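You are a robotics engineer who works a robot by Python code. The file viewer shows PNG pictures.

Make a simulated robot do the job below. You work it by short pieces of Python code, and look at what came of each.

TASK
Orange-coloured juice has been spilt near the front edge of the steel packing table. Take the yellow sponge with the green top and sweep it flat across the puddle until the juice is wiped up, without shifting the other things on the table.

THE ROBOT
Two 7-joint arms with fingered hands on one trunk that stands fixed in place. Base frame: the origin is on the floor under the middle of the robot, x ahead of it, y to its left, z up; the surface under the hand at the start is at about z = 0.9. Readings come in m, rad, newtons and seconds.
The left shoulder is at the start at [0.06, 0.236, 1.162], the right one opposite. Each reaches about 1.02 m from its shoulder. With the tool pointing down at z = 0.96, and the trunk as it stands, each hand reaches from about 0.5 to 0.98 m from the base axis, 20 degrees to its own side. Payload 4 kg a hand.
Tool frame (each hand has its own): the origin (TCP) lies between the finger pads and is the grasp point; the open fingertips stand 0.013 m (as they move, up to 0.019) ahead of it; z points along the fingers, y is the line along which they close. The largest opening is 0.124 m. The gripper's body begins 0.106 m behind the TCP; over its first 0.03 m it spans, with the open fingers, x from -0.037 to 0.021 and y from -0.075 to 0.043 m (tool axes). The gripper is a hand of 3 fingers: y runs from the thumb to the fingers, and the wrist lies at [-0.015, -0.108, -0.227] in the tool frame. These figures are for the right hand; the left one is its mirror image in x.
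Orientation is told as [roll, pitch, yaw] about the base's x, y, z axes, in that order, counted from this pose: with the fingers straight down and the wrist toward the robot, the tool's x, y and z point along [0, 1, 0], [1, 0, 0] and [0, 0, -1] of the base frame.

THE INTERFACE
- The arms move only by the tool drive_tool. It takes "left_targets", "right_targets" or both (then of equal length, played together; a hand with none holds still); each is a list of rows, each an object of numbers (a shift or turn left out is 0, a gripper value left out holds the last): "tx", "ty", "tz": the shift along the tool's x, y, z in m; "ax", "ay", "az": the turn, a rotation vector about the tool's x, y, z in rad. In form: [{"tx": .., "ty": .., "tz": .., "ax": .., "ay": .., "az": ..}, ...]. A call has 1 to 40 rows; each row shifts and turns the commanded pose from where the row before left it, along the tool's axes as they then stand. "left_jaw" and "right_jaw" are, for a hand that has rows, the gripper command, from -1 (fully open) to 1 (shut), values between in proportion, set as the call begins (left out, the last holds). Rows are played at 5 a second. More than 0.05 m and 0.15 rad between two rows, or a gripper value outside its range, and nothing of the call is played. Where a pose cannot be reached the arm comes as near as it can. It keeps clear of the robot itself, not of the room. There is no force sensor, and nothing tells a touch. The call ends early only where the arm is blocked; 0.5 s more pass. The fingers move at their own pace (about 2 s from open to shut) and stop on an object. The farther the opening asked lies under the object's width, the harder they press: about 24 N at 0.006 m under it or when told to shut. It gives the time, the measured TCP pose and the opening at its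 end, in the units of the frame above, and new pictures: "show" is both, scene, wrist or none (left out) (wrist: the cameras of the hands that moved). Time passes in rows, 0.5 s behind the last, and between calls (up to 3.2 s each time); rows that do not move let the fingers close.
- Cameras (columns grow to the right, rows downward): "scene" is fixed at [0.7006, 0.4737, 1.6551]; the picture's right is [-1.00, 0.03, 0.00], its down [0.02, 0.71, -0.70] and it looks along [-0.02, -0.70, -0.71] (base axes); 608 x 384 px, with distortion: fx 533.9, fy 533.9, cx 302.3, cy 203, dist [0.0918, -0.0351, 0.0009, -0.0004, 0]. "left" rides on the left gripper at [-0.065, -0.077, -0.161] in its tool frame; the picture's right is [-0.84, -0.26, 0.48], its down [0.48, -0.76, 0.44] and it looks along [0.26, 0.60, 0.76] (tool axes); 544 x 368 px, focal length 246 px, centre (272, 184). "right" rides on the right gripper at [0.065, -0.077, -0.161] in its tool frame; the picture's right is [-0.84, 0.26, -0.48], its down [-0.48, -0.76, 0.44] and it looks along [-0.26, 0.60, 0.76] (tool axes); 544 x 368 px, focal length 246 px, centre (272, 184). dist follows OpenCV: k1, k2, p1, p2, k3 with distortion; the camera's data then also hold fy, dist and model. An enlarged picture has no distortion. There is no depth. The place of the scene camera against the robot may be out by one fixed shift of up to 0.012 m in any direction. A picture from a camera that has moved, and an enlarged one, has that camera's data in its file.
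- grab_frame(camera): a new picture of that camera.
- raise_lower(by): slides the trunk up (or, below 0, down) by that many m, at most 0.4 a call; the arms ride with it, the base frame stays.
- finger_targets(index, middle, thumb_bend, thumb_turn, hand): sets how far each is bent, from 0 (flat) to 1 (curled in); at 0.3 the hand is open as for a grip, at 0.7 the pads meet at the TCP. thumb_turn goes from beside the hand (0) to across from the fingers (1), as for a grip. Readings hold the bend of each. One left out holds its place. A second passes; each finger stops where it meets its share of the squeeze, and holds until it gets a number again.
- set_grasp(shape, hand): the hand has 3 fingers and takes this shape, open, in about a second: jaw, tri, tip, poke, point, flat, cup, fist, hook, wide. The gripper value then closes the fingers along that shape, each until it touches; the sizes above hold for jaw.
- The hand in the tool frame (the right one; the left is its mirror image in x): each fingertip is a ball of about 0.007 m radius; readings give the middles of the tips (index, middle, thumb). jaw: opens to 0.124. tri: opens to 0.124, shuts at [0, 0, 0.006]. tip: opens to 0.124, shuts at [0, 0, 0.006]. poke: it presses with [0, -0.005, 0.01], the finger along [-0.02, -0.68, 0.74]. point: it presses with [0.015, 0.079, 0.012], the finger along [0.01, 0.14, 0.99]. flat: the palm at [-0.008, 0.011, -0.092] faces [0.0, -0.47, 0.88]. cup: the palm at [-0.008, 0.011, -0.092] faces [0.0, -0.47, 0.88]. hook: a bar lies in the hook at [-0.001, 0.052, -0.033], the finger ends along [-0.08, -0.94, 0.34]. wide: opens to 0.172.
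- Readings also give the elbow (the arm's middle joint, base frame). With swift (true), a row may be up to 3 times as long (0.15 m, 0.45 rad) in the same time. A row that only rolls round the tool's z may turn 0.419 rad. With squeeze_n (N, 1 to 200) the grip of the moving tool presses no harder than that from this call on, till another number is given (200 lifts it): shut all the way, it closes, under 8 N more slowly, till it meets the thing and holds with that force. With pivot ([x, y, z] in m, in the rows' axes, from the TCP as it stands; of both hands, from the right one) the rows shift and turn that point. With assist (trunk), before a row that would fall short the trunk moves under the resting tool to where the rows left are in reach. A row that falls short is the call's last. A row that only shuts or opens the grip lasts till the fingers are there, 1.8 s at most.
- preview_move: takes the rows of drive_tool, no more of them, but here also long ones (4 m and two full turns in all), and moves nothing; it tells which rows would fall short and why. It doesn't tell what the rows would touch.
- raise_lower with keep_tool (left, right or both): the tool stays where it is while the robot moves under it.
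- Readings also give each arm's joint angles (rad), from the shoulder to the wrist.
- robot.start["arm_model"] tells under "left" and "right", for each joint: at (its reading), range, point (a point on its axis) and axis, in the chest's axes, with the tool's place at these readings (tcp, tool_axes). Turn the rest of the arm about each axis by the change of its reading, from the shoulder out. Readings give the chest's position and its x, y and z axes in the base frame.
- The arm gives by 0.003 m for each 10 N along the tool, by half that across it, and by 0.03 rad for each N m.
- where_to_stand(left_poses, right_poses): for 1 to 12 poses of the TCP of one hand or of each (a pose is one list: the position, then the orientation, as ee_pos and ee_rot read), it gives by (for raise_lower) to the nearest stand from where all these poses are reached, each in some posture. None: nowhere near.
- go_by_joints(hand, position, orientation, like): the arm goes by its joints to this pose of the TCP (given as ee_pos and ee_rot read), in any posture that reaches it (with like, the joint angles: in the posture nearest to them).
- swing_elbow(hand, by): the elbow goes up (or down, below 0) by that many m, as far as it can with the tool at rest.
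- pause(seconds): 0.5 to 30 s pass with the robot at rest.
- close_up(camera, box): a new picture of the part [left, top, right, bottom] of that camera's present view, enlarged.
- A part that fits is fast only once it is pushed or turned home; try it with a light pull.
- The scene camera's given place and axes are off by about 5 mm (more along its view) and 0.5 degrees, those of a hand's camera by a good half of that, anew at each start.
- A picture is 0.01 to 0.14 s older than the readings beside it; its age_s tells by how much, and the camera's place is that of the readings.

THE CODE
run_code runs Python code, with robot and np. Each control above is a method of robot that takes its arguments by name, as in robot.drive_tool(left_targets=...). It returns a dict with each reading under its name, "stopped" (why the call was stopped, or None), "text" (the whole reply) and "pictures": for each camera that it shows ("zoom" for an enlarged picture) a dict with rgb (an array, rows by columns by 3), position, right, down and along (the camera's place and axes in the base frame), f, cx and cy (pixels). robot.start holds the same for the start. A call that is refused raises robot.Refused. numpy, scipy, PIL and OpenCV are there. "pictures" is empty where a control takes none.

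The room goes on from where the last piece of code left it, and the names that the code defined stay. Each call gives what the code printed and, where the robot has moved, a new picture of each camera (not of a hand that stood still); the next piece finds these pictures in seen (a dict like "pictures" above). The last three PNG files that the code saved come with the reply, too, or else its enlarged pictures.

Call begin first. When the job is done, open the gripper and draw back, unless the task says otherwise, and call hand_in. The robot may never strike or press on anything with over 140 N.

Request:
begin()

```text
The code runs in /workdir/runs/start0.
time_s: 0.0
left_ee_pos: [0.5276, 0.1964, 1.149]
left_ee_rot: [0.0, 0.002, 0.0]
left_finger_gap: 0.1234
left_shape: jaw
left_bend: [0.3, 0.3, 0.3, 0.98]
left_fingertips: [[-0.0075, 0.0692, 0.0048], [0.0089, 0.0694, 0.0056], [0.0002, -0.0696, 0.0014]]
left_joint angles: [-0.148, 0.045, 0.117, 2.204, -1.018, 0.525, 0.96]
left_elbow: [0.1152, 0.3586, 1.5389]
right_ee_pos: [0.4976, -0.2799, 1.1625]
right_ee_rot: [0.0, 0.001, 0.001]
right_finger_gap: 0.1238
right_shape: jaw
right_bend: [0.3, 0.3, 0.3, 0.98]
right_fingertips: [[0.0083, 0.0693, 0.0054], [-0.0085, 0.069, 0.0047], [-0.0005, -0.0693, 0.0025]]
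right_joint angles: [0.075, -0.112, 0.134, 2.244, -0.738, 0.457, 0.525]
right_elbow: [0.0574, -0.3665, 1.5404]
trunk travel left (down, up): [-0.525, 0.065]
chest position: [0.0007, -0.0008, 1.1613]
chest axes: [[1.0, 0.0004, -0.0011], [-0.0004, 1.0, 0.0001], [0.0011, -0.0001, 1.0]]
at 0 s; pictures: scene, right, left
```

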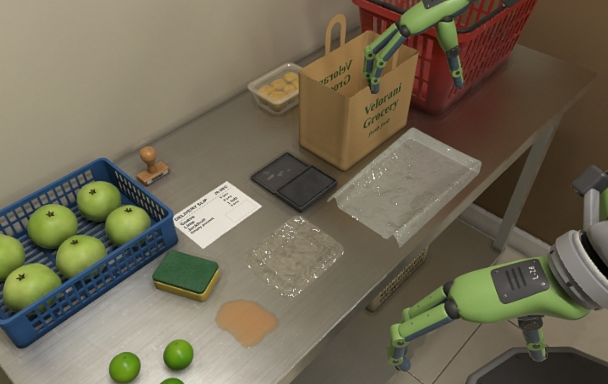

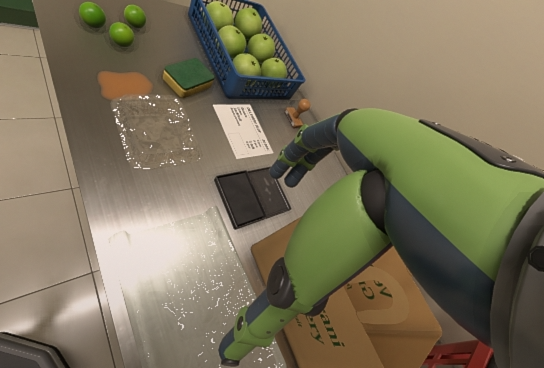

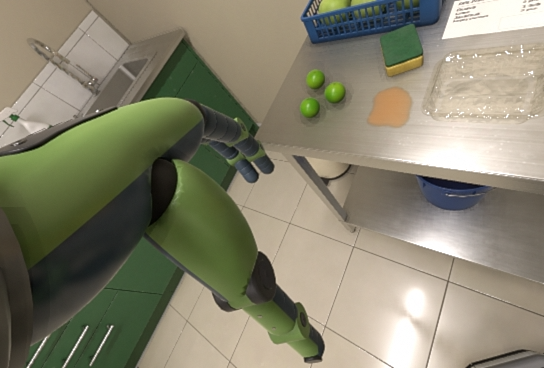

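```python
print(robot.start.keys())
for k,v in robot.start['pictures'].items():
    print(k,{a:(b if a!='rgb' else b.shape) for a,b in v.items()})
print(robot.start['arm_model'])
r=robot.close_up(camera='scene',box=[100,200,360,384])
print(r['text'])
print({a:(b if a!='rgb' else b.shape) for a,b in r['pictures']['zoom'].items()})
r2=robot.close_up(camera='left',box=[280,0,544,180])
r3=robot.close_up(camera='right',box=[60,0,300,180])
```

```text
dict_keys(['stopped', 'text', 'time_s', 'left_ee_pos', 'left_ee_rot', 'left_finger_gap', 'left_shape', 'left_bend', 'left_fingertips', 'left_joint angles', 'left_elbow', 'right_ee_pos', 'right_ee_rot', 'right_finger_gap', 'right_shape', 'right_bend', 'right_fingertips', 'right_joint angles', 'right_elbow', 'trunk travel left (down, up)', 'chest position', 'chest axes', 'pictures', 'arm_model'])
scene {'position': array([0.7006, 0.4737, 1.6551]), 'right': array([-0.9996,  0.0293,  0.    ]), 'down': array([ 0.0209,  0.7135, -0.7004]), 'along': array([-0.0205, -0.7001, -0.7138]), 'f': 533.9, 'cx': 302.3, 'cy': 203.0, 'fy': 533.9, 'dist': array([ 0.0918, -0.0351,  0.0009, -0.0004,  0.    ]), 'model': 'radial', 'age_s': 0.087, 'rgb': (384, 608, 3)}
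right {'position': array([ 0.4221, -0.2152,  1.3209]), 'right': array([ 0.2592, -0.837 ,  0.4818]), 'down': array([-0.7597, -0.4847, -0.4334]), 'along': array([ 0.5963, -0.2537, -0.7617]), 'f': 246.4, 'cx': 272.0, 'cy': 184.0, 'age_s': 0.082, 'rgb': (368, 544, 3)}
left {'position': array([0.4496, 0.132 , 1.3088]), 'right': array([-0.2564, -0.8371, -0.4834]), 'down': array([-0.761 ,  0.4831, -0.4331]), 'along': array([ 0.596 ,  0.2567, -0.7608]), 'f': 246.4, 'cx': 272.0, 'cy': 184.0, 'age_s': 0.094, 'rgb': (368, 544, 3)}
{'left': {'at': [-0.14905, 0.04538, 0.11624, 2.20365, -1.01735, 0.52465, 0.95906], 'range': [[-2.25147, 2.25147], [-1.46608, 2.05949], [-2.56563, 2.56563], [0.03491, 2.56563], [-2.86234, 2.86234], [-2.00713, 2.00713], [-3.00197, 3.00197]], 'point': [[0.0589, 0.1767, -0.1613], [0.0587, 0.2357, 0.0003], [0.064, 0.2759, 0.1125], [0.114, 0.3592, 0.3762], [0.2271, 0.315, 0.3457], [0.4169, 0.2115, 0.215], [0.4591, 0.2115, 0.1592]], 'axis': [[-0.001, 0.343, 0.9393], [0.1488, 0.9289, -0.3391], [-0.0439, -0.3363, -0.9407], [0.2624, 0.9047, -0.3357], [-0.7513, 0.4098, 0.5173], [0.6531, 0.5747, 0.4933], [-0.6027, -0.0001, 0.798]], 'slides': [False, False, False, False, False, False, False], 'tcp': [0.5247, 0.1964, -0.0116], 'tool_axes': [[-0.0004, 1.0, -0.0002], [1.0, 0.0004, 0.0011], [0.0011, -0.0002, -1.0]]}, 'right': {'at': [0.07557, -0.11135, 0.13491, 2.24397, -0.7381, 0.4571, 0.52552], 'range': [[-2.25147, 2.25147], [-1.46608, 2.05949], [-2.56563, 2.56563], [0.03491, 2.56563], [-2.86234, 2.86234], [-2.00713, 2.00713], [-3.00197, 3.00197]], 'point': [[0.0589, -0.1765, -0.1613], [0.0587, -0.2354, 0.0004], [0.0454, -0.2751, 0.1121], [0.0532, -0.367, 0.3776], [0.1745, -0.3504, 0.3516], [0.3881, -0.2944, 0.2289], [0.4302, -0.2944, 0.173]], 'axis': [[0.001, 0.3428, -0.9394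], [0.0751, 0.9367, 0.3419], [-0.1119, -0.3328, 0.9364], [-0.0588, 0.9428, 0.328], [0.8454, 0.2218, -0.4859], [-0.4008, 0.8648, -0.3024], [0.6027, 0.0003, -0.798]], 'slides': [False, False, False, False, False, False, False], 'tcp': [0.4959, -0.2792, 0.0023], 'tool_axes': [[-0.0005, 1.0, -0.0001], [1.0, 0.0005, 0.0011], [0.0011, -0.0001, -1.0]]}}
2.11 times; it has an f, cx and cy of its own
{'position': array([0.7006, 0.4737, 1.6551]), 'right': array([-0.9996,  0.0293,  0.    ]), 'down': array([ 0.0209,  0.7135, -0.7004]), 'along': array([-0.0205, -0.7001, -0.7138]), 'f': 1126.6, 'cx': 453.8, 'cy': 6.3, 'age_s': 0.087, 'rgb': (384, 608, 3)}
at 0 s; pictures: 002_zoom.png, 003_zoom.png, 004_zoom.png
```

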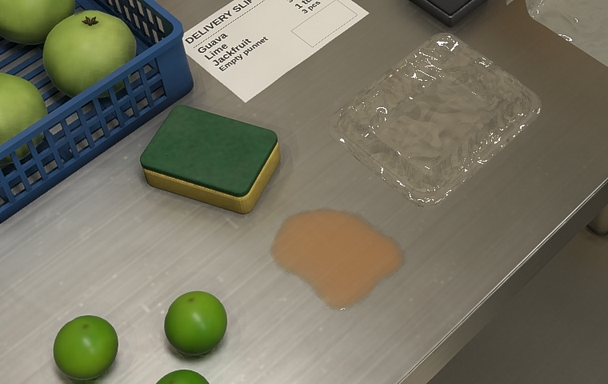

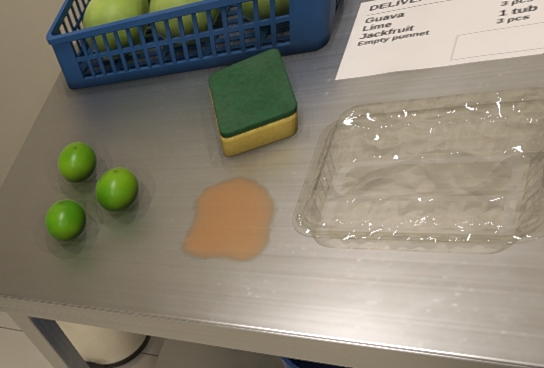

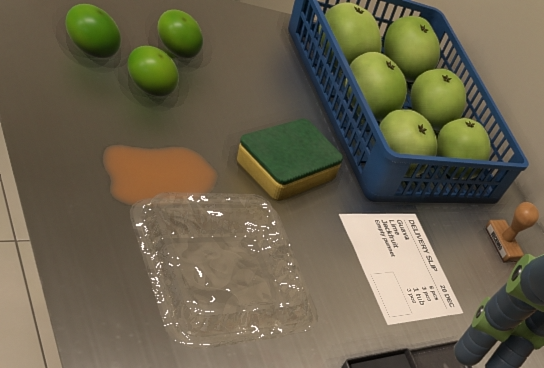

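```python
import cv2
from PIL import Image
from scipy.spatial.transform import Rotation as Rot
Z1=r['pictures']['zoom'];Z2=r2['pictures']['zoom'];Z3=r3['pictures']['zoom']
def ray(c,u,v):
    x=(u-c['cx'])/c['f'];y=(v-c['cy'])/c.get('fy',c['f'])
    if 'dist' in c and c['dist'] is not None:
        p=cv2.undistortPoints(np.array([[[x,y]]],float),np.eye(3),np.array(c['dist']))[0,0];x,y=p
    d=np.array(c['right'])*x+np.array(c['down'])*y+np.array(c['along'])
    return np.array(c['position']),d/np.linalg.norm(d)
def onz(c,u,v,z):
    o,d=ray(c,u,v);return o+d*(z-o[2])/d[2]
def tri(obs):
    A=np.zeros((3,3));b=np.zeros(3);rs=[]
    for c,u,v in obs:
        o,d=ray(c,u,v);M=np.eye(3)-np.outer(d,d);A+=M;b+=M@o;rs.append((o,M))
    p=np.linalg.solve(A,b)
    return p,[round(float(np.linalg.norm(M@(p-o))),4) for o,M in rs]
def proj(c,p):
    q=np.array(p)-c['position'];x=q@c['right']/(q@c['along']);y=q@c['down']/(q@c['along'])
    if 'dist' in c and c['dist'] is not None:
        k1,k2,p1,p2,k3=c['dist'];r2=x*x+y*y;s=1+k1*r2+k2*r2*r2+k3*r2**3
        x,y=x*s+2*p1*x*y+p2*(r2+2*x*x),y*s+p1*(r2+2*y*y)+2*p2*x*y
    return np.array([c['cx']+c['f']*x,c['cy']+c.get('fy',c['f'])*y])
np.set_printoptions(precision=4,suppress=True)
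# sponge top corners
print(tri([(Z1,139,163),(Z2,208,76),(Z3,306,118)]))
print(tri([(Z1,175,104),(Z2,277,47),(Z3,343,158)]))
print(tri([(Z1,280,132),(Z2,298,112),(Z3,279,186)]))
print(tri([(Z1,245,196),(Z2,222,137),(Z3,238,134)]))
print('paper',tri([(Z1,246,102),(Z2,335,79),(Z3,339,213)]))
print('lime',tri([(Z1,196,322),(Z2,117,188),(Z3,153,70)]))
print('lime',tri([(Z1,86,347),(Z2,77,161),(Z3,180,33)]))
print('pud',tri([(Z1,340,308),(Z2,184,249),(Z3,105,149)]))
```

```text
(array([ 0.9354, -0.0726,  0.9336]), [0.0039, 0.0046, 0.0016])
(array([ 0.9135, -0.1304,  0.9342]), [0.0026, 0.0045, 0.0024])
(array([ 0.8251, -0.0983,  0.9314]), [0.0007, 0.0033, 0.0029])
(array([ 0.8488, -0.0385,  0.9343]), [0.0044, 0.0033, 0.0012])
paper (array([ 0.8627, -0.1555,  0.9056]), [0.0034, 0.0036, 0.0011])
lime (array([0.875 , 0.0621, 0.9248]), [0.0047, 0.0057, 0.0019])
lime (array([0.9494, 0.0791, 0.9246]), [0.0046, 0.0063, 0.0024])
pud (array([0.7747, 0.0427, 0.9031]), [0.004, 0.0062, 0.0031])
at 0 s; pictures: none, as the robot has not moved
```

```python
def topview(c,z,x0=0.6,x1=1.05,y0=-0.25,y1=0.2,res=0.0005,grid=True):
    xs=np.arange(x1,x0,-res);ys=np.arange(y1,y0,-res)
    X,Y=np.meshgrid(xs,ys,indexing='ij')
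    q=np.stack([X,Y,np.full_like(X,z)],-1)-c['position']
    d=q@c['along'];x=q@c['right']/d;y=q@c['down']/d
    if 'dist' in c and c['dist'] is not None:
        k1,k2,p1,p2,k3=c['dist'];r2=x*x+y*y;s=1+k1*r2+k2*r2*r2+k3*r2**3
        x,y=x*s+2*p1*x*y+p2*(r2+2*x*x),y*s+p1*(r2+2*y*y)+2*p2*x*y
    u=(c['cx']+c['f']*x).astype(np.float32);v=(c['cy']+c.get('fy',c['f'])*y).astype(np.float32)
    u[d<=0]=-1
    im=cv2.remap(np.ascontiguousarray(c['rgb']),u,v,cv2.INTER_CUBIC)
    if grid:
        for gx in np.arange(np.ceil(x0/0.05)*0.05,x1,0.05):
            i=int((x1-gx)/res);cv2.line(im,(0,i),(im.shape[1],i),(255,255,255),1);cv2.putText(im,'%.2f'%gx,(2,i-2),0,0.45,(255,255,0),1)
        for gy in np.arange(np.ceil(y0/0.05)*0.05,y1,0.05):
            j=int((y1-gy)/res);cv2.line(im,(j,0),(j,im.shape[0]),(255,255,255),1);cv2.putText(im,'%.2f'%gy,(j+2,12),0,0.45,(255,255,0),1)
    return im
Image.fromarray(topview(Z1,0.903)).save('t1.png')
Image.fromarray(topview(Z2,0.903)).save('t2.png')
Image.fromarray(topview(Z3,0.903)).save('t3.png')
```

```text
at 0 s; pictures: t1.png, t2.png, t3.png
```

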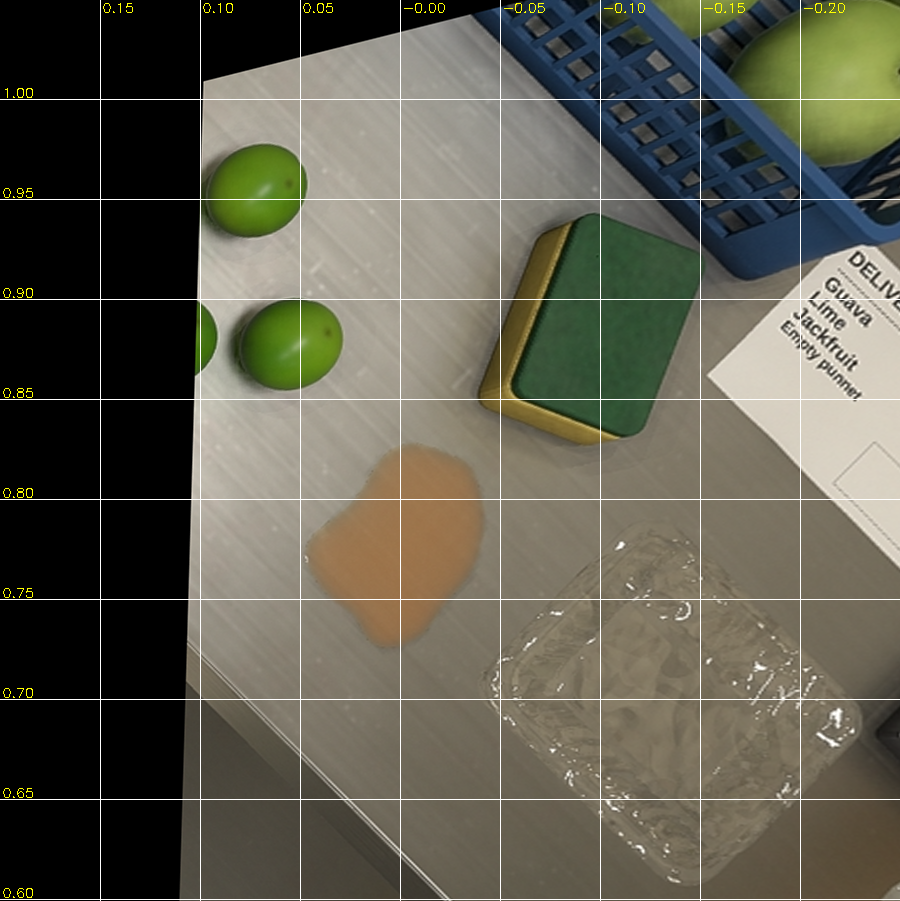

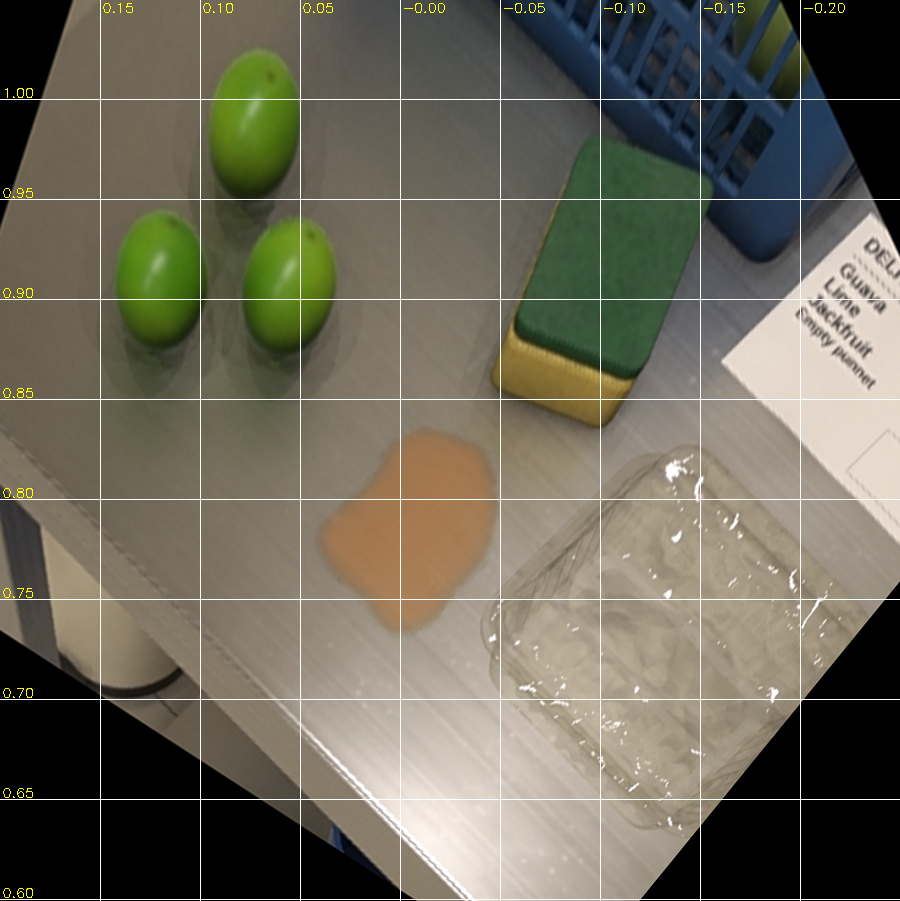

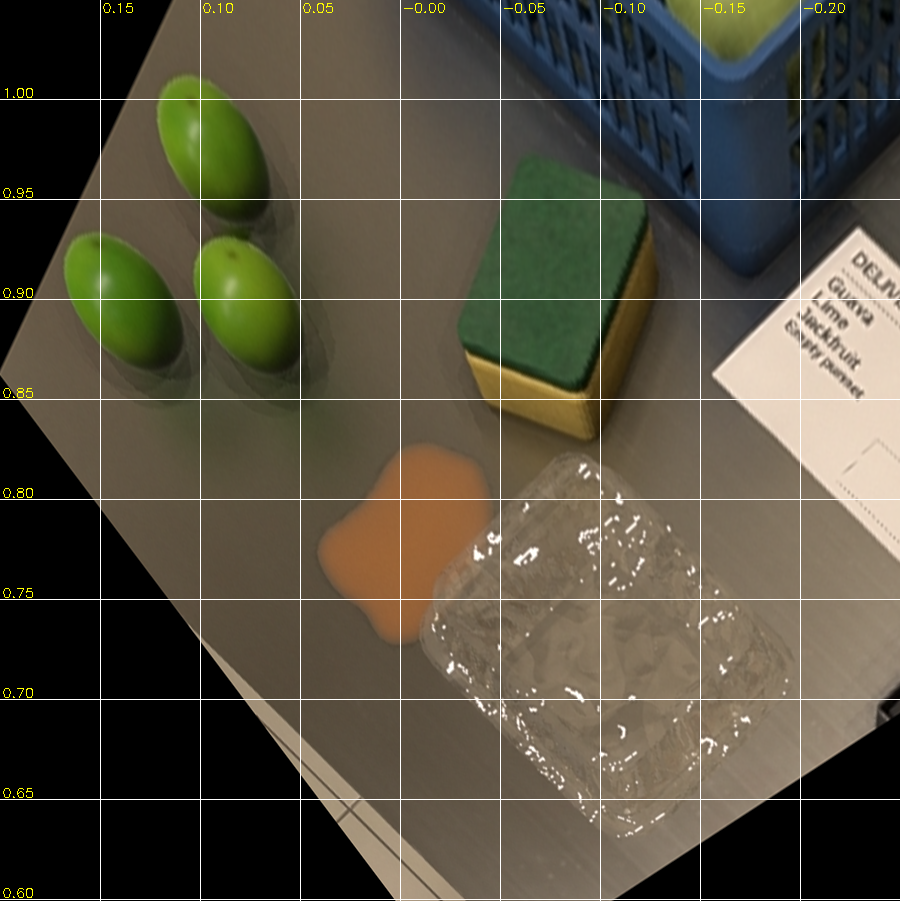

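```python
S0=robot.start['pictures']['scene']
for uv in [(343,170),(299,146),(407,125)]:
    print(onz(S0,*uv,0.903))
b=onz(S0,343,170,0.903)
for z in np.arange(1.0,1.16,0.02): print(round(z,2),proj(S0,[b[0],b[1],z]))
R0=np.array([[0,1,0],[1,0,0],[0,0,-1.]]).T
def Rof(rpy): return Rot.from_euler('xyz',rpy).as_matrix()@R0
def rpyof(R): return Rot.from_matrix(R@R0.T).as_euler('xyz')
def Ryt(yaw,ty=0,tx=0): return Rof([0,0,np.radians(yaw)])@Rot.from_rotvec([np.radians(tx),np.radians(ty),0]).as_matrix()
for name,p,yaw,ty in [('g',(0.882,-0.085,0.922),68.5,0),('g',(0.882,-0.085,0.922),68.5,-10),('g',(0.882,-0.085,0.922),68.5,-15),('g',(0.882,-0.085,0.922),68.5,-20),('w',(0.83,-0.05,0.922),135,0),('w',(0.83,-0.05,0.922),135,-10),('w',(0.83,-0.05,0.922),-45,0),('w',(0.83,-0.05,0.922),-45,-10),('w',(0.74,0.04,0.922),-45,-10),('w',(0.74,0.04,0.922),45,-10),('w',(0.74,0.04,0.922),135,-10)]:
    R=Ryt(yaw,ty)
    w=np.array(p)+R@[-0.015,-0.108,-0.227]
    res=robot.where_to_stand(right_poses=[list(p)+list(map(float,rpyof(R)))])
    print(name,yaw,ty,R[:,2],w,round(np.linalg.norm(w-[0.06,-0.236,1.162]),3),res['text'])
R=Ryt(-111.5,0);print(robot.where_to_stand(left_poses=[[0.882,-0.085,0.922]+list(map(float,rpyof(R)))])['text'])
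```

```text
[ 0.5907 -0.3585  0.903 ]
[ 0.6811 -0.44    0.903 ]
[ 0.4319 -0.5073  0.903 ]
1.0 [345.711  133.2659]
1.02 [346.3232 125.0634]
1.04 [346.9547 116.6226]
1.06 [347.6066 107.9317]
1.08 [348.2797  98.9784]
1.1 [348.9753  89.7495]
1.12 [349.6944  80.2308]
1.14 [350.4385  70.407 ]
g 68.5 0 [ 0.  0. -1.] [ 0.8564 -0.191   1.149 ] 0.798 by: None
g 68.5 -10 [ 0.1616 -0.0636 -0.9848] [ 0.8195 -0.1765  1.1482] 0.762 by: None
g 68.5 -15 [ 0.2408 -0.0949 -0.9659] [ 0.8012 -0.1693  1.1451] 0.744 by: None
g 68.5 -20 [ 0.3182 -0.1254 -0.9397] [ 0.7833 -0.1622  1.1404] 0.727 by: 0.0
w 135 0 [ 0.  0. -1.] [ 0.917  -0.1158  1.149 ] 0.865 by: None
w 135 -10 [ 0.1228  0.1228 -0.9848] [ 0.8889 -0.1438  1.1482] 0.834 by: None
w -45 0 [ 0.  0. -1.] [0.743  0.0158 1.149 ] 0.728 by: 0.0
w -45 -10 [-0.1228 -0.1228 -0.9848] [0.7711 0.0438 1.1482] 0.764 by: None
w -45 -10 [-0.1228 -0.1228 -0.9848] [0.6811 0.1338 1.1482] 0.723 by: 0.0
w 45 -10 [ 0.1228 -0.1228 -0.9848] [ 0.6462 -0.0189  1.1482] 0.625 by: 0.0
w 135 -10 [ 0.1228  0.1228 -0.9848] [ 0.7989 -0.0538  1.1482] 0.761 by: None
by: None
at 0 s; pictures: scene
```

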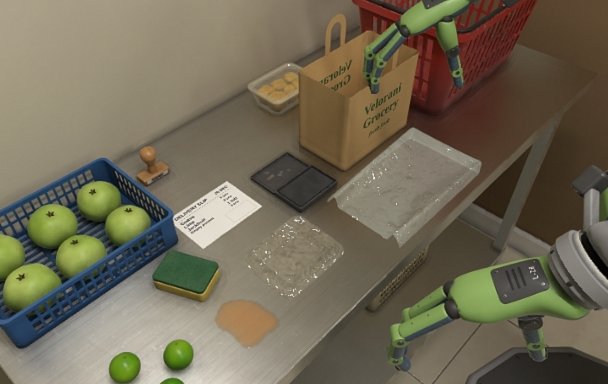

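```python
st=robot.start
CMD={h:[np.array(st[h+'_ee_pos']),Rof(st[h+'_ee_rot'])] for h in ('left','right')}
LAST=st
def mkrows(p0,Ra,way,step=0.02,astep=0.08):
    rows=[];p=p0.copy();R=Ra.copy()
    for (p1,R1) in way:
        p1=np.array(p1,float)
        rv=Rot.from_matrix(R.T@R1).as_rotvec()
        n=max(1,int(np.ceil(max(np.linalg.norm(p1-p)/step,np.linalg.norm(rv)/astep)-1e-9)))
        dp=(p1-p)/n;dR=Rot.from_rotvec(rv/n).as_matrix()
        for i in range(n):
            t=R.T@dp
            rows.append(dict(tx=float(t[0]),ty=float(t[1]),tz=float(t[2]),ax=float(rv[0]/n),ay=float(rv[1]/n),az=float(rv[2]/n)))
            p=p+dp;R=R@dR
    return rows,p,R
def status(res,h='right'):
    p=np.array(res[h+'_ee_pos']);R=Rof(res[h+'_ee_rot'])
    e=Rot.from_matrix(R@CMD[h][1].T).as_rotvec()
    print('t',res['time_s'],'stopped',res['stopped'],'pos',p,'err mm',np.round((p-CMD[h][0])*1000,1),'roterr deg',np.round(np.degrees(e),2),'gap',res[h+'_finger_gap'],'elbow',res[h+'_elbow'])
def move(way,h='right',step=0.02,astep=0.08,show=None,**kw):
    global LAST
    rows,p,R=mkrows(*CMD[h],way,step,astep)
    assert len(rows)<=40,len(rows)
    a={h+'_targets':rows};a.update(kw)
    if show:a['show']=show
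    res=robot.drive_tool(**a);CMD[h]=[p,R];LAST=res
    status(res,h)
    if res['stopped']: print(res['text'])
    return res
def prev(way,h='right',step=0.04,astep=0.14):
    rows,p,R=mkrows(*CMD[h],way,step,astep)
    print(len(rows),robot.preview_move(**{h+'_targets':rows})['text'])
Rg=Ryt(68.5,-20)
prev([((0.62,-0.15,1.13),Ryt(20,-5)),((0.86,-0.08,1.03),Rg),((0.882,-0.085,0.97),Rg),((0.882,-0.085,0.92),Rg)])
Rg=Ryt(68.5,-17)
prev([((0.62,-0.15,1.13),Ryt(20,-5)),((0.86,-0.08,1.03),Rg),((0.882,-0.085,0.97),Rg),((0.882,-0.085,0.92),Rg)])
```

```text
16 every row is in reach
right fingertips at the last pose, as now bent (base frame): [[0.902, -0.018, 0.914], [0.917, -0.024, 0.92], [0.857, -0.149, 0.919]]
16 every row is in reach
right fingertips at the last pose, as now bent (base frame): [[0.901, -0.018, 0.914], [0.917, -0.024, 0.919], [0.857, -0.149, 0.92]]
at 0 s; pictures: scene
```

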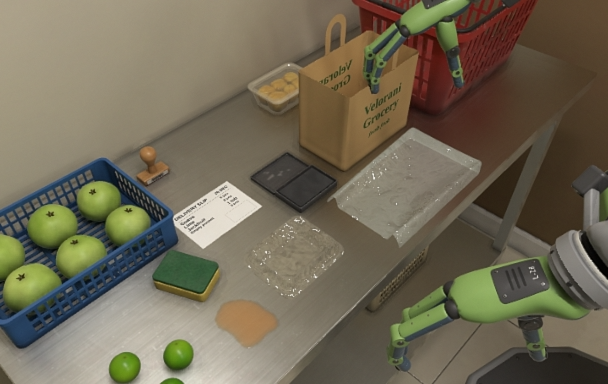

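```python
Rg=Ryt(68.5,-18)
res=move([((0.62,-0.15,1.14),Ryt(20,-5)),((0.86,-0.08,1.03),Rg)],step=0.025,astep=0.08)
print(res['text'])
```

```text
t 5.5 stopped None pos [ 0.8604 -0.0787  1.0324] err mm [0.4 1.3 2.4] roterr deg [-0.03 -0.23 -0.09] gap 0.1239 elbow [0.4325, -0.3213, 1.2876]
time_s: 5.5
left_ee_pos: [0.5278, 0.1967, 1.1491]
left_ee_rot: [0.0, 0.002, 0.0]
left_finger_gap: 0.1234
left_shape: jaw
left_bend: [0.3, 0.3, 0.3, 0.98]
left_fingertips: [[-0.0075, 0.0692, 0.0048], [0.0089, 0.0694, 0.0056], [0.0002, -0.0696, 0.0014]]
left_joint angles: [-0.15, 0.042, 0.117, 2.206, -1.014, 0.527, 0.958]
left_elbow: [0.1153, 0.3574, 1.5387]
right_ee_pos: [0.8604, -0.0787, 1.0324]
right_ee_rot: [-0.318, -0.001, 1.194]
right_finger_gap: 0.1239
right_shape: jaw
right_bend: [0.3, 0.3, 0.3, 0.98]
right_fingertips: [[0.0083, 0.0693, 0.0054], [-0.0085, 0.069, 0.0047], [-0.0005, -0.0693, 0.0025]]
right_joint angles: [0.168, 1.121, 0.738, 0.981, -0.752, 0.745, -0.892]
right_elbow: [0.4325, -0.3213, 1.2876]
right joints allow a turn about the tool's z of: [2.618, -0.524]
trunk travel left (down, up): [-0.525, 0.065]
chest position: [0.0024, 0.0012, 1.1608]
chest axes: [[1.0, 0.0, -0.0023], [0.0, 1.0, -0.0002], [0.0023, 0.0002, 1.0]]
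at 5 s; pictures: scene, right
```

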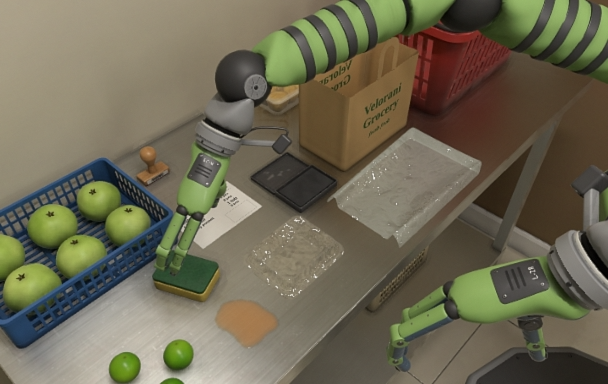

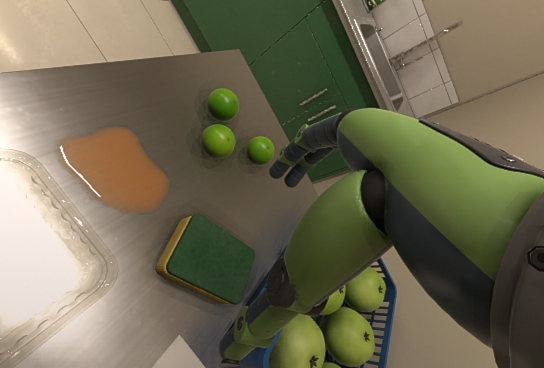

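```python
H1=seen['right']
Z4=robot.close_up(camera='right',box=[130,190,310,330])['pictures']['zoom']
Image.fromarray(Z4['rgb']).save('z4.png')
Image.fromarray(topview(H1,0.903)).save('t1.png')
Image.fromarray(topview(Z4,0.933,0.78,0.98,-0.18,0.02,0.00025)).save('t2.png')
```

```text
at 5 s; pictures: z4.png, t1.png, t2.png
```

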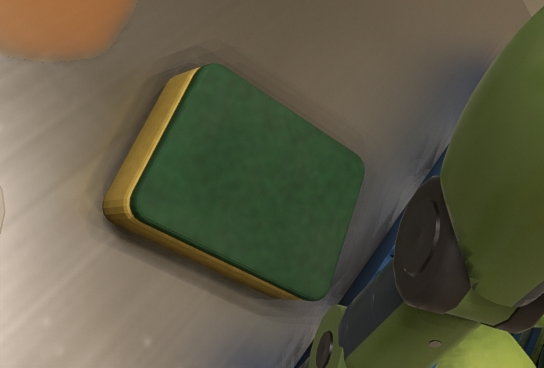

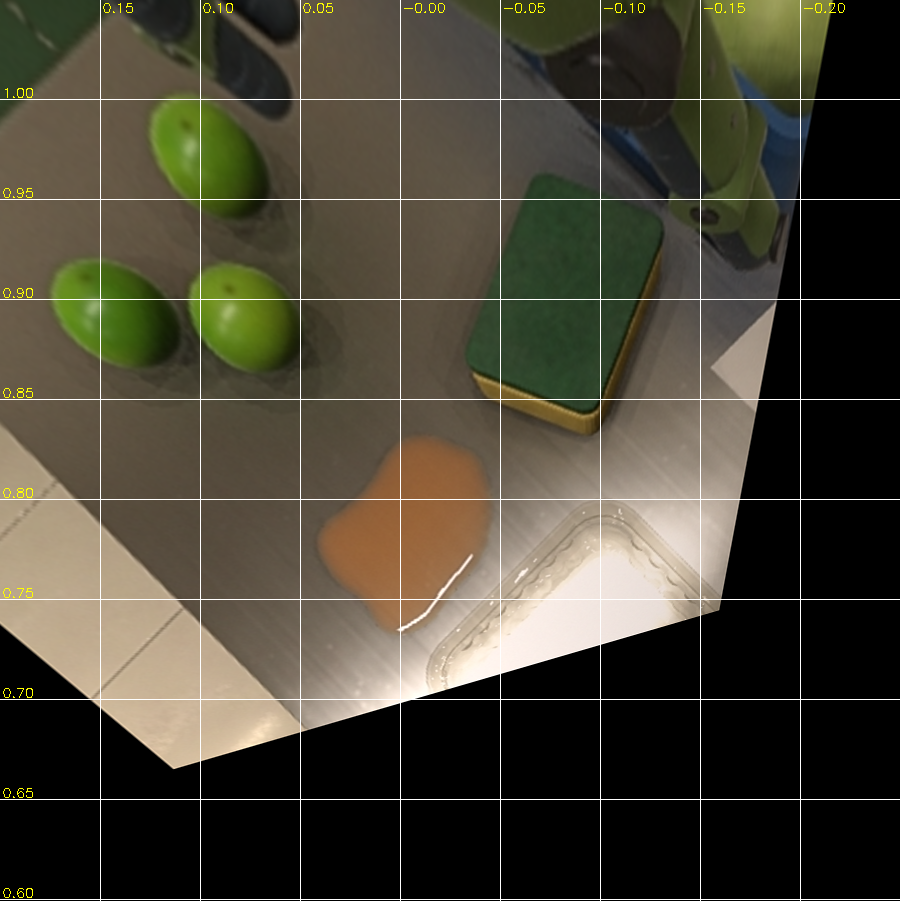

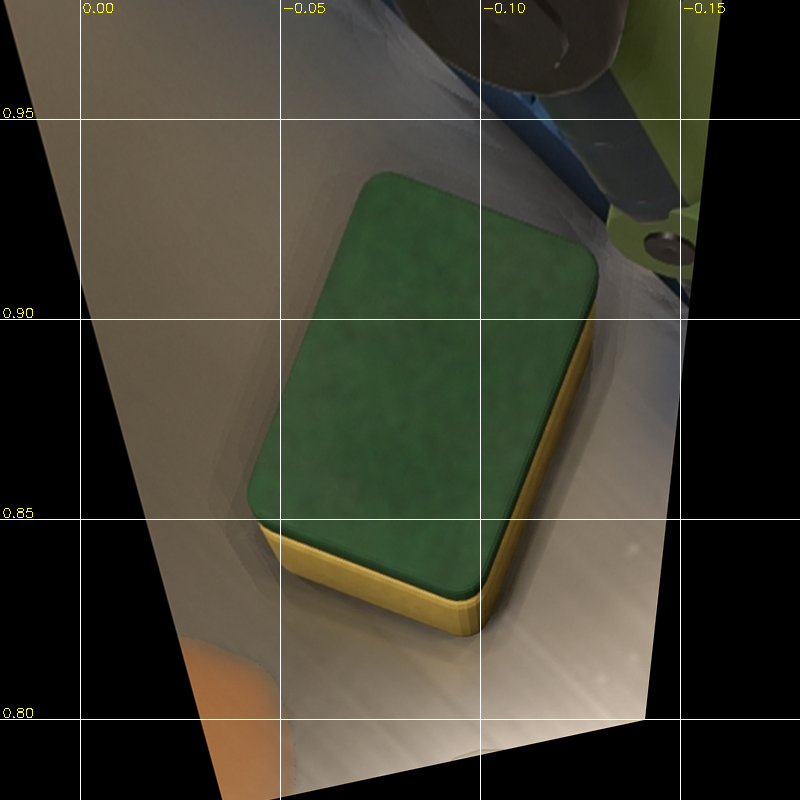

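```python
Rg=Ryt(69.5,-18)
res=move([((0.878,-0.0835,0.99),Rg),((0.878,-0.0835,0.965),Rg)],step=0.012,right_jaw=-0.55)
def tips(res,h='right'):
    p=np.array(res[h+'_ee_pos']);R=Rof(res[h+'_ee_rot'])
    return np.array(res[h+'_fingertips'])@R.T+p
print(res['right_fingertips']);print(tips(res))
a=robot.close_up(camera='scene',box=[120,200,290,330])
b=robot.close_up(camera='left',box=[350,0,470,100])
```

```text
t 7.4 stopped None pos [ 0.8773 -0.0826  0.9661] err mm [-0.7  0.9  1.1] roterr deg [ 0.04 -0.07 -0.11] gap 0.0958 elbow [0.4461, -0.3104, 1.2404]
[[0.0078, 0.0554, 0.0049], [-0.0085, 0.0554, 0.0054], [-0.0005, -0.0563, 0.0043]]
[[ 0.8913 -0.0287  0.9591]
 [ 0.9059 -0.0342  0.9637]
 [ 0.8592 -0.1359  0.9621]]
at 7 s; pictures: scene, right, 025_zoom.png, 026_zoom.png
```

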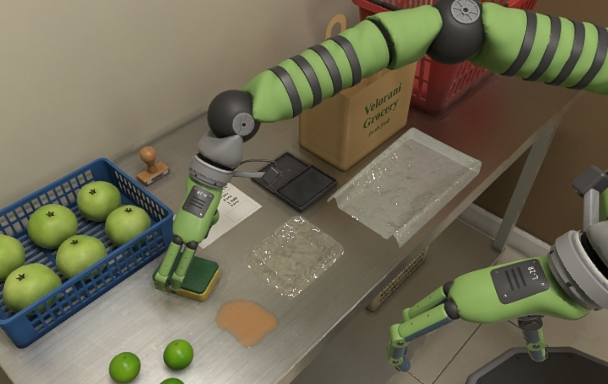

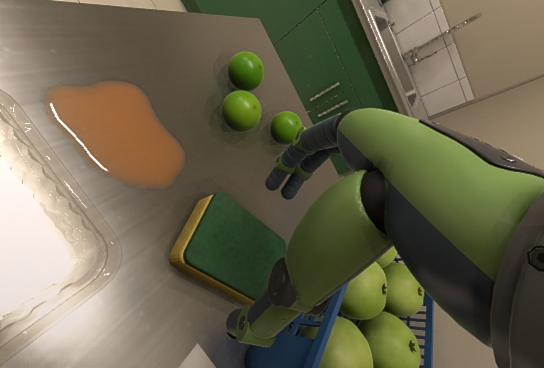

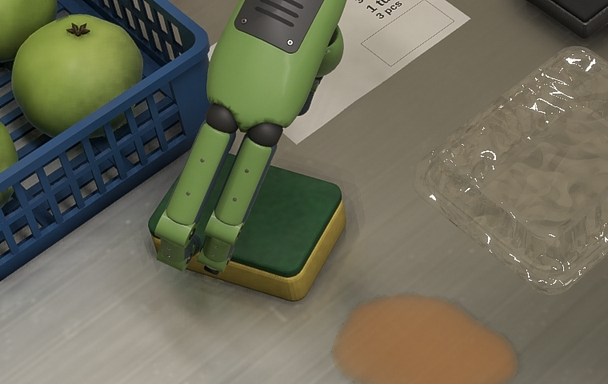

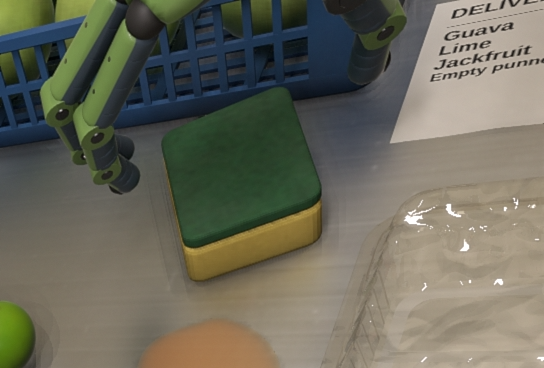

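```python
def boxpts(c,yawdeg,z0,z1,L=0.095,W=0.063):
    a=np.radians(yawdeg);yv=np.array([np.cos(a),np.sin(a),0]);xv=np.array([-np.sin(a),np.cos(a),0])
    return [[np.array([c[0],c[1],z])+sx*L/2*xv+sy*W/2*yv for sx,sy in [(1,1),(1,-1),(-1,-1),(-1,1)]] for z in (z0,z1)]
def overlay(c,pts=(),polys=(),name='o.png',s=2):
    im=cv2.resize(np.ascontiguousarray(c['rgb']),None,fx=s,fy=s,interpolation=cv2.INTER_CUBIC)
    for p in pts:
        uv=proj(c,p)*s;rad=0.007*c['f']/((np.array(p)-c['position'])@c['along'])*s
        cv2.circle(im,tuple(map(int,uv)),int(rad),(255,0,0),1)
    for P in polys:
        cv2.polylines(im,[np.array([proj(c,p)*s for p in P]).astype(np.int32)],True,(0,255,255),1)
    Image.fromarray(im).save(name)
B=boxpts((0.8835,-0.0855),69.5,0.903,0.933)
overlay(a['pictures']['zoom'],tips(res),B,'o1.png')
overlay(b['pictures']['zoom'],tips(res),B,'o2.png')
overlay(seen['right'],tips(res),B,'o3.png')
```

```text
at 7 s; pictures: o1.png, o2.png, o3.png
```

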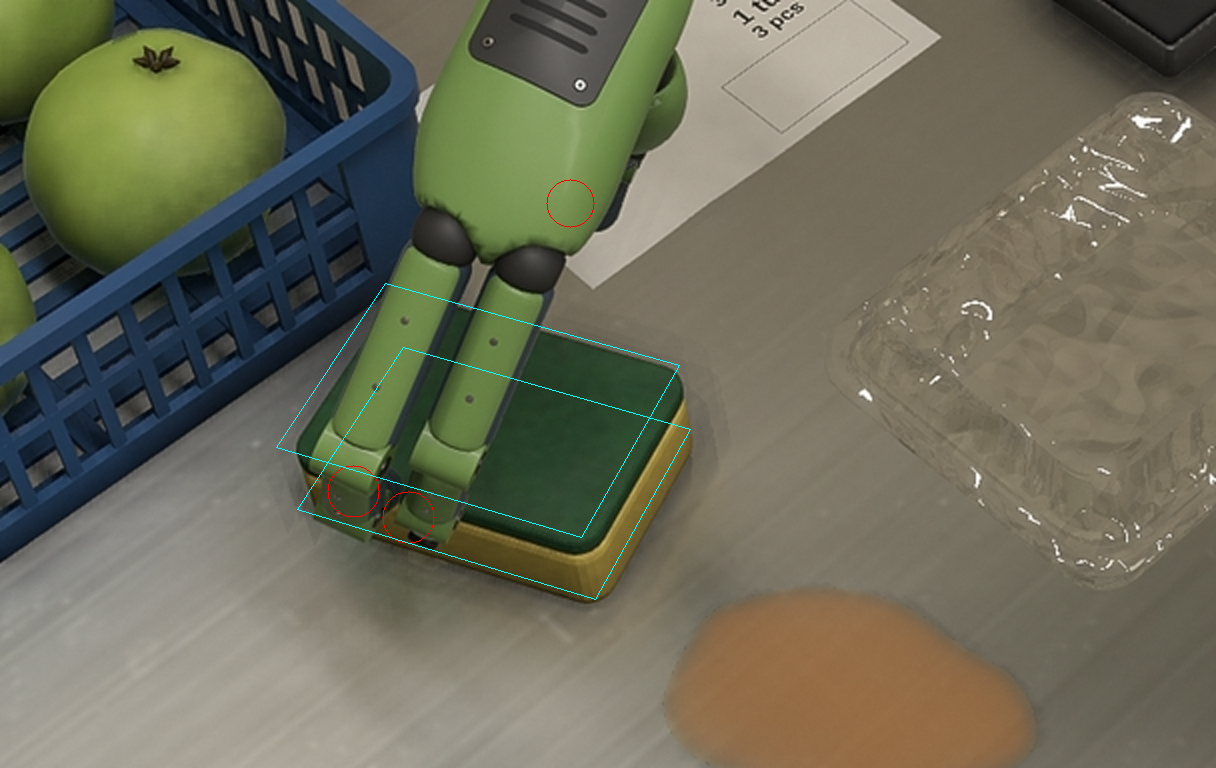

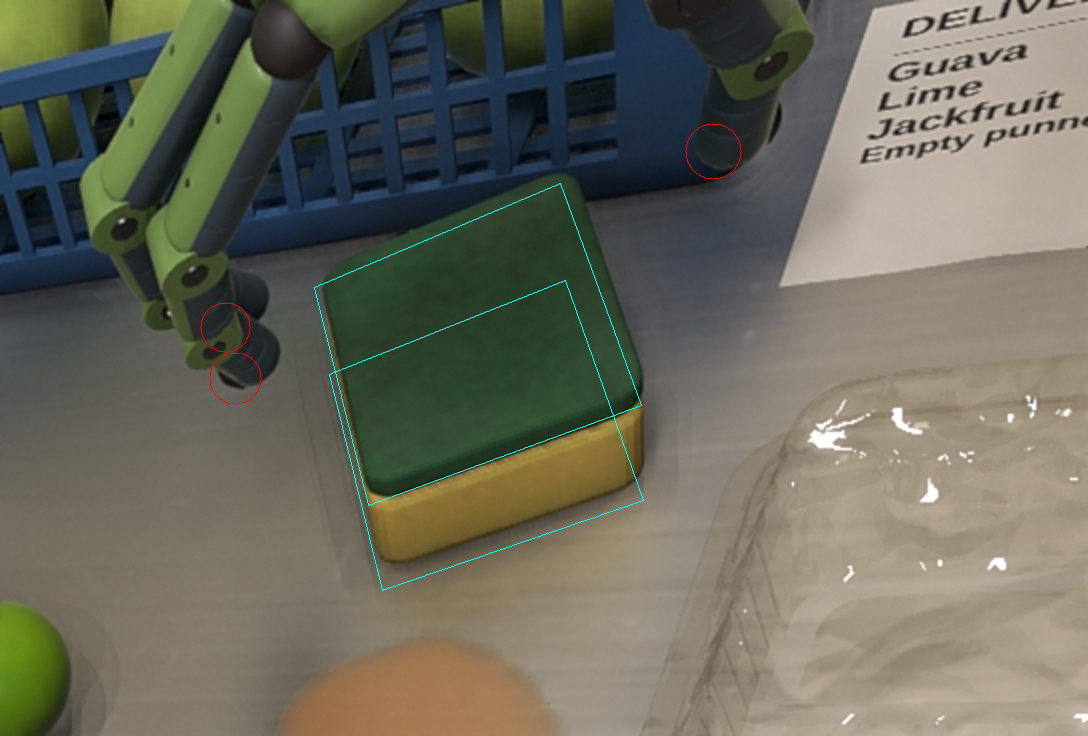

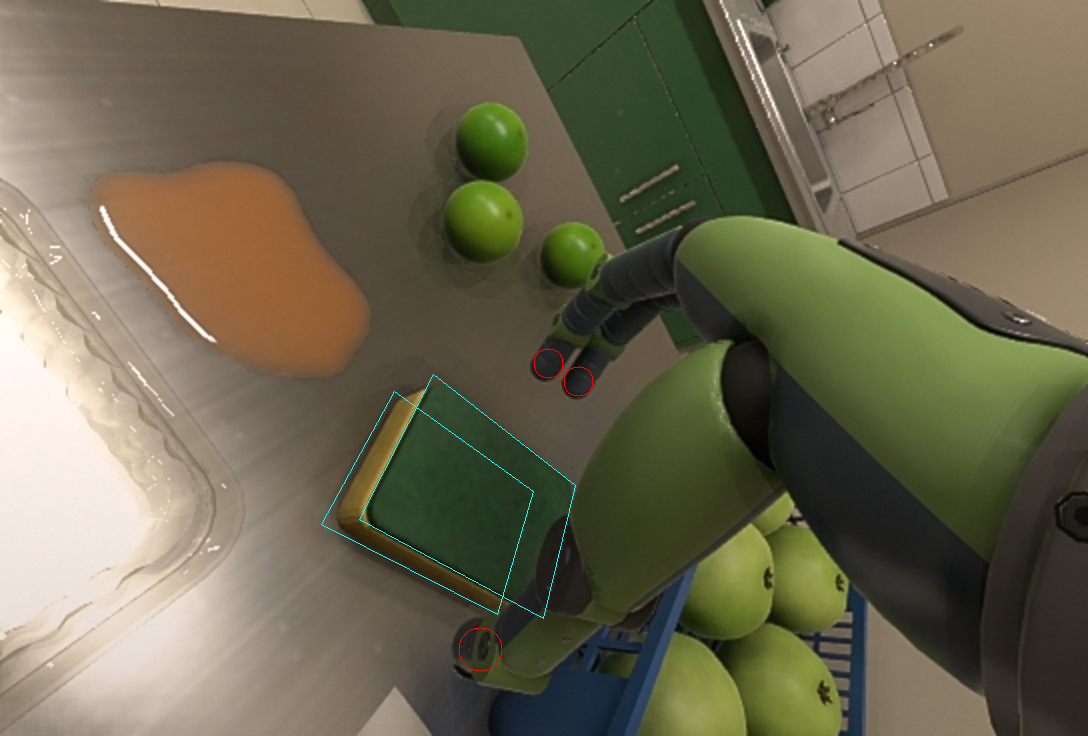

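```python
res=move([((0.8825,-0.0858,0.945),Rg),((0.8825,-0.0858,0.9215),Rg)],step=0.007)
print(tips(res))
a=robot.close_up(camera='scene',box=[130,220,260,320])
b=robot.close_up(camera='left',box=[350,0,470,100])
```

```text
t 9.4 stopped None pos [ 0.8821 -0.0859  0.922 ] err mm [-0.4 -0.1  0.5] roterr deg [-0.02 -0.05 -0.23] gap 0.0958 elbow [0.4514, -0.3057, 1.2088]
[[ 0.8962 -0.032   0.9149]
 [ 0.9108 -0.0375  0.9195]
 [ 0.8639 -0.1392  0.9181]]
at 9 s; pictures: scene, right, 029_zoom.png, 030_zoom.png
```

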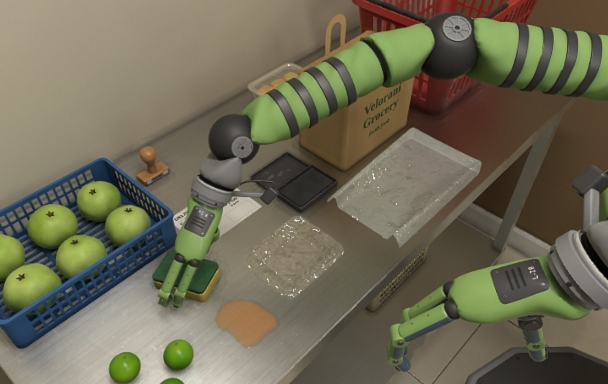

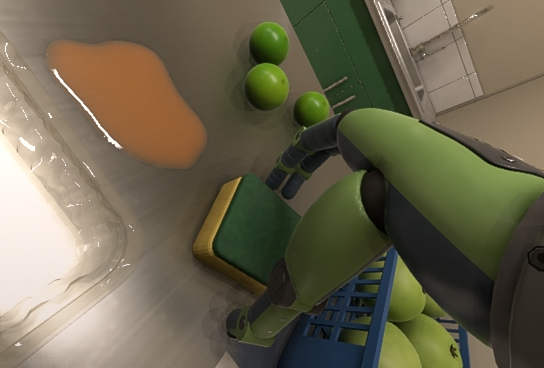

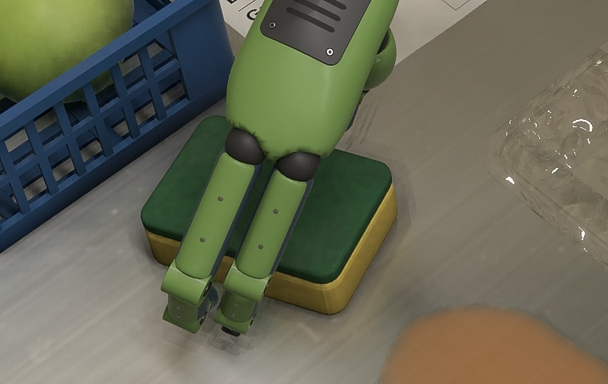

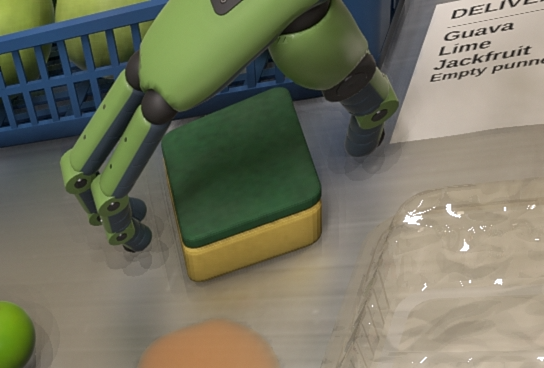

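```python
res=robot.drive_tool(right_targets=[{}]*8,right_jaw=1.0,squeeze_n=22)
status(res);print(res['right_fingertips'],res['right_bend']);print(tips(res))
a=robot.close_up(camera='scene',box=[130,220,260,320])
b=robot.close_up(camera='left',box=[350,0,470,100])
```

```text
t 12.5 stopped None pos [ 0.8818 -0.085   0.9224] err mm [-0.7  0.8  0.9] roterr deg [-0.02 -0.05 -0.17] gap 0.0494 elbow [0.4491, -0.306, 1.211]
[[0.0081, 0.0189, 0.0052], [-0.0093, 0.016, 0.0058], [0.0003, -0.0482, 0.0053]] [0.62, 0.64, 0.44, 0.99]
[[ 0.8828 -0.0652  0.9149]
 [ 0.8974 -0.0738  0.9198]
 [ 0.8661 -0.1306  0.9173]]
at 13 s; pictures: scene, right, 033_zoom.png, 034_zoom.png
```

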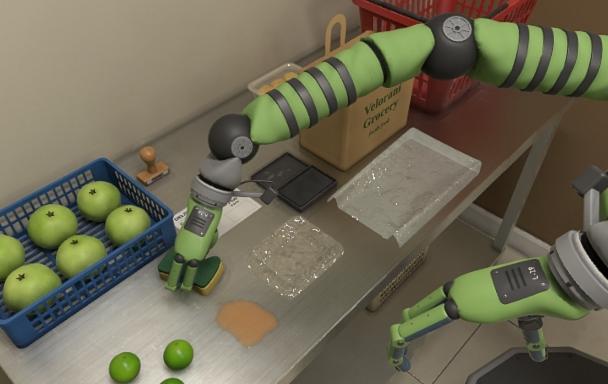

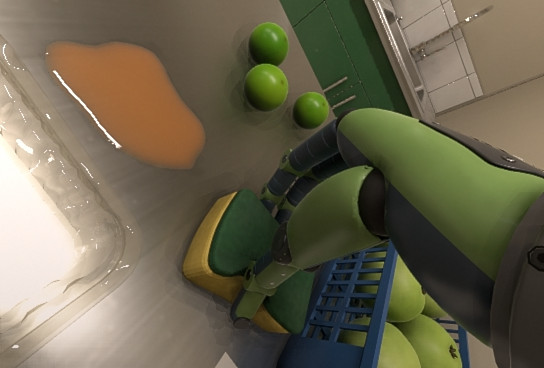

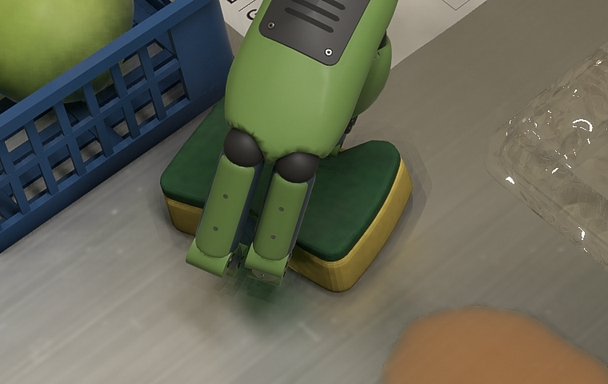

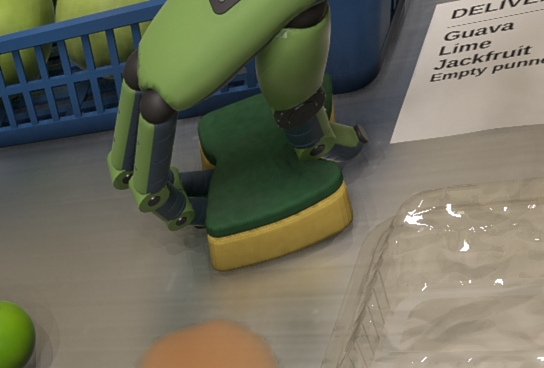

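```python
res=robot.drive_tool(right_targets=[{}]*8,right_jaw=1.0,squeeze_n=9)
status(res);print(res['right_fingertips'],res['right_bend']);print(tips(res))
a=robot.close_up(camera='scene',box=[130,220,260,320])
b=robot.close_up(camera='left',box=[350,0,470,100])
```

```text
t 14.6 stopped None pos [ 0.8825 -0.0837  0.9237] err mm [0.  2.1 2.2] roterr deg [-0.13 -0.19 -0.17] gap 0.0342 elbow [0.4491, -0.306, 1.211]
[[0.008, 0.0076, 0.0052], [-0.0089, 0.0075, 0.0044], [-0.0004, -0.0409, 0.0064]] [0.69, 0.7, 0.48, 1.0]
[[ 0.8796 -0.0745  0.9163]
 [ 0.8943 -0.0802  0.9223]
 [ 0.8703 -0.1228  0.9178]]
at 15 s; pictures: scene, right, 037_zoom.png, 038_zoom.png
```

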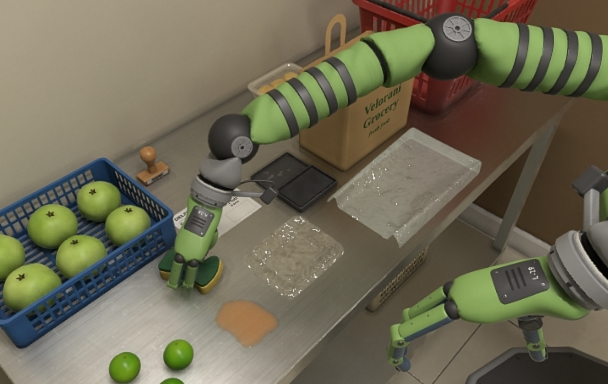

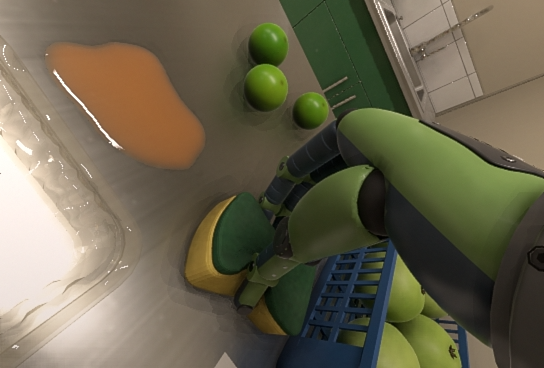

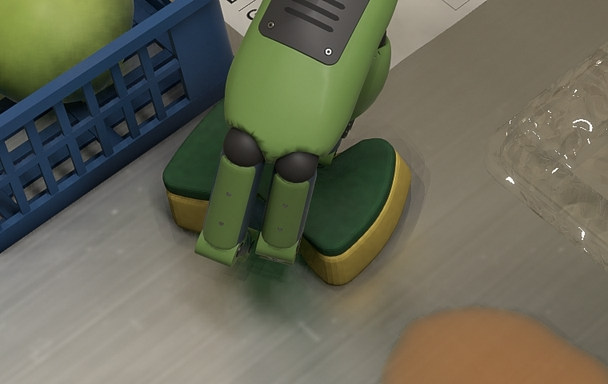

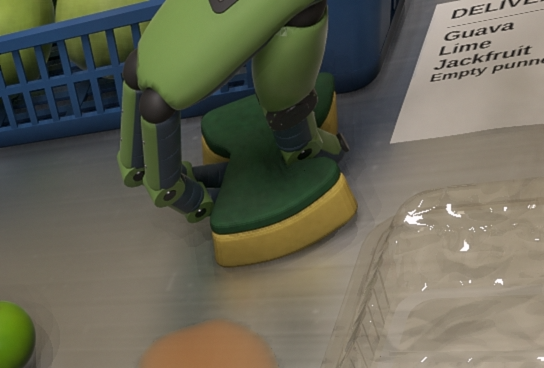

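```python
res=robot.drive_tool(right_targets=[{}]*10,right_jaw=-0.55,squeeze_n=22)
status(res);print(res['right_fingertips'],res['right_bend']);print(tips(res))
a=robot.close_up(camera='scene',box=[130,220,260,320])
b=robot.close_up(camera='left',box=[350,0,470,100])
overlay(a['pictures']['zoom'],tips(res),B,'o1.png')
overlay(b['pictures']['zoom'],tips(res),B,'o2.png')
overlay(robot.grab_frame(camera='right')['pictures']['right'],tips(res),B,'o3.png')
```

```text
t 17.6 stopped None pos [ 0.8818 -0.0841  0.9226] err mm [-0.7  1.7  1.1] roterr deg [-0.05  0.03 -0.23] gap 0.0964 elbow [0.4491, -0.306, 1.211]
[[0.0079, 0.0546, 0.0051], [-0.0093, 0.0548, 0.0054], [-0.0004, -0.0566, 0.0041]] [0.39, 0.39, 0.37, 0.99]
[[ 0.8956 -0.0309  0.9153]
 [ 0.911  -0.0366  0.9203]
 [ 0.8633 -0.1376  0.9189]]
at 18 s; pictures: scene, right, o1.png, o2.png, o3.png
```

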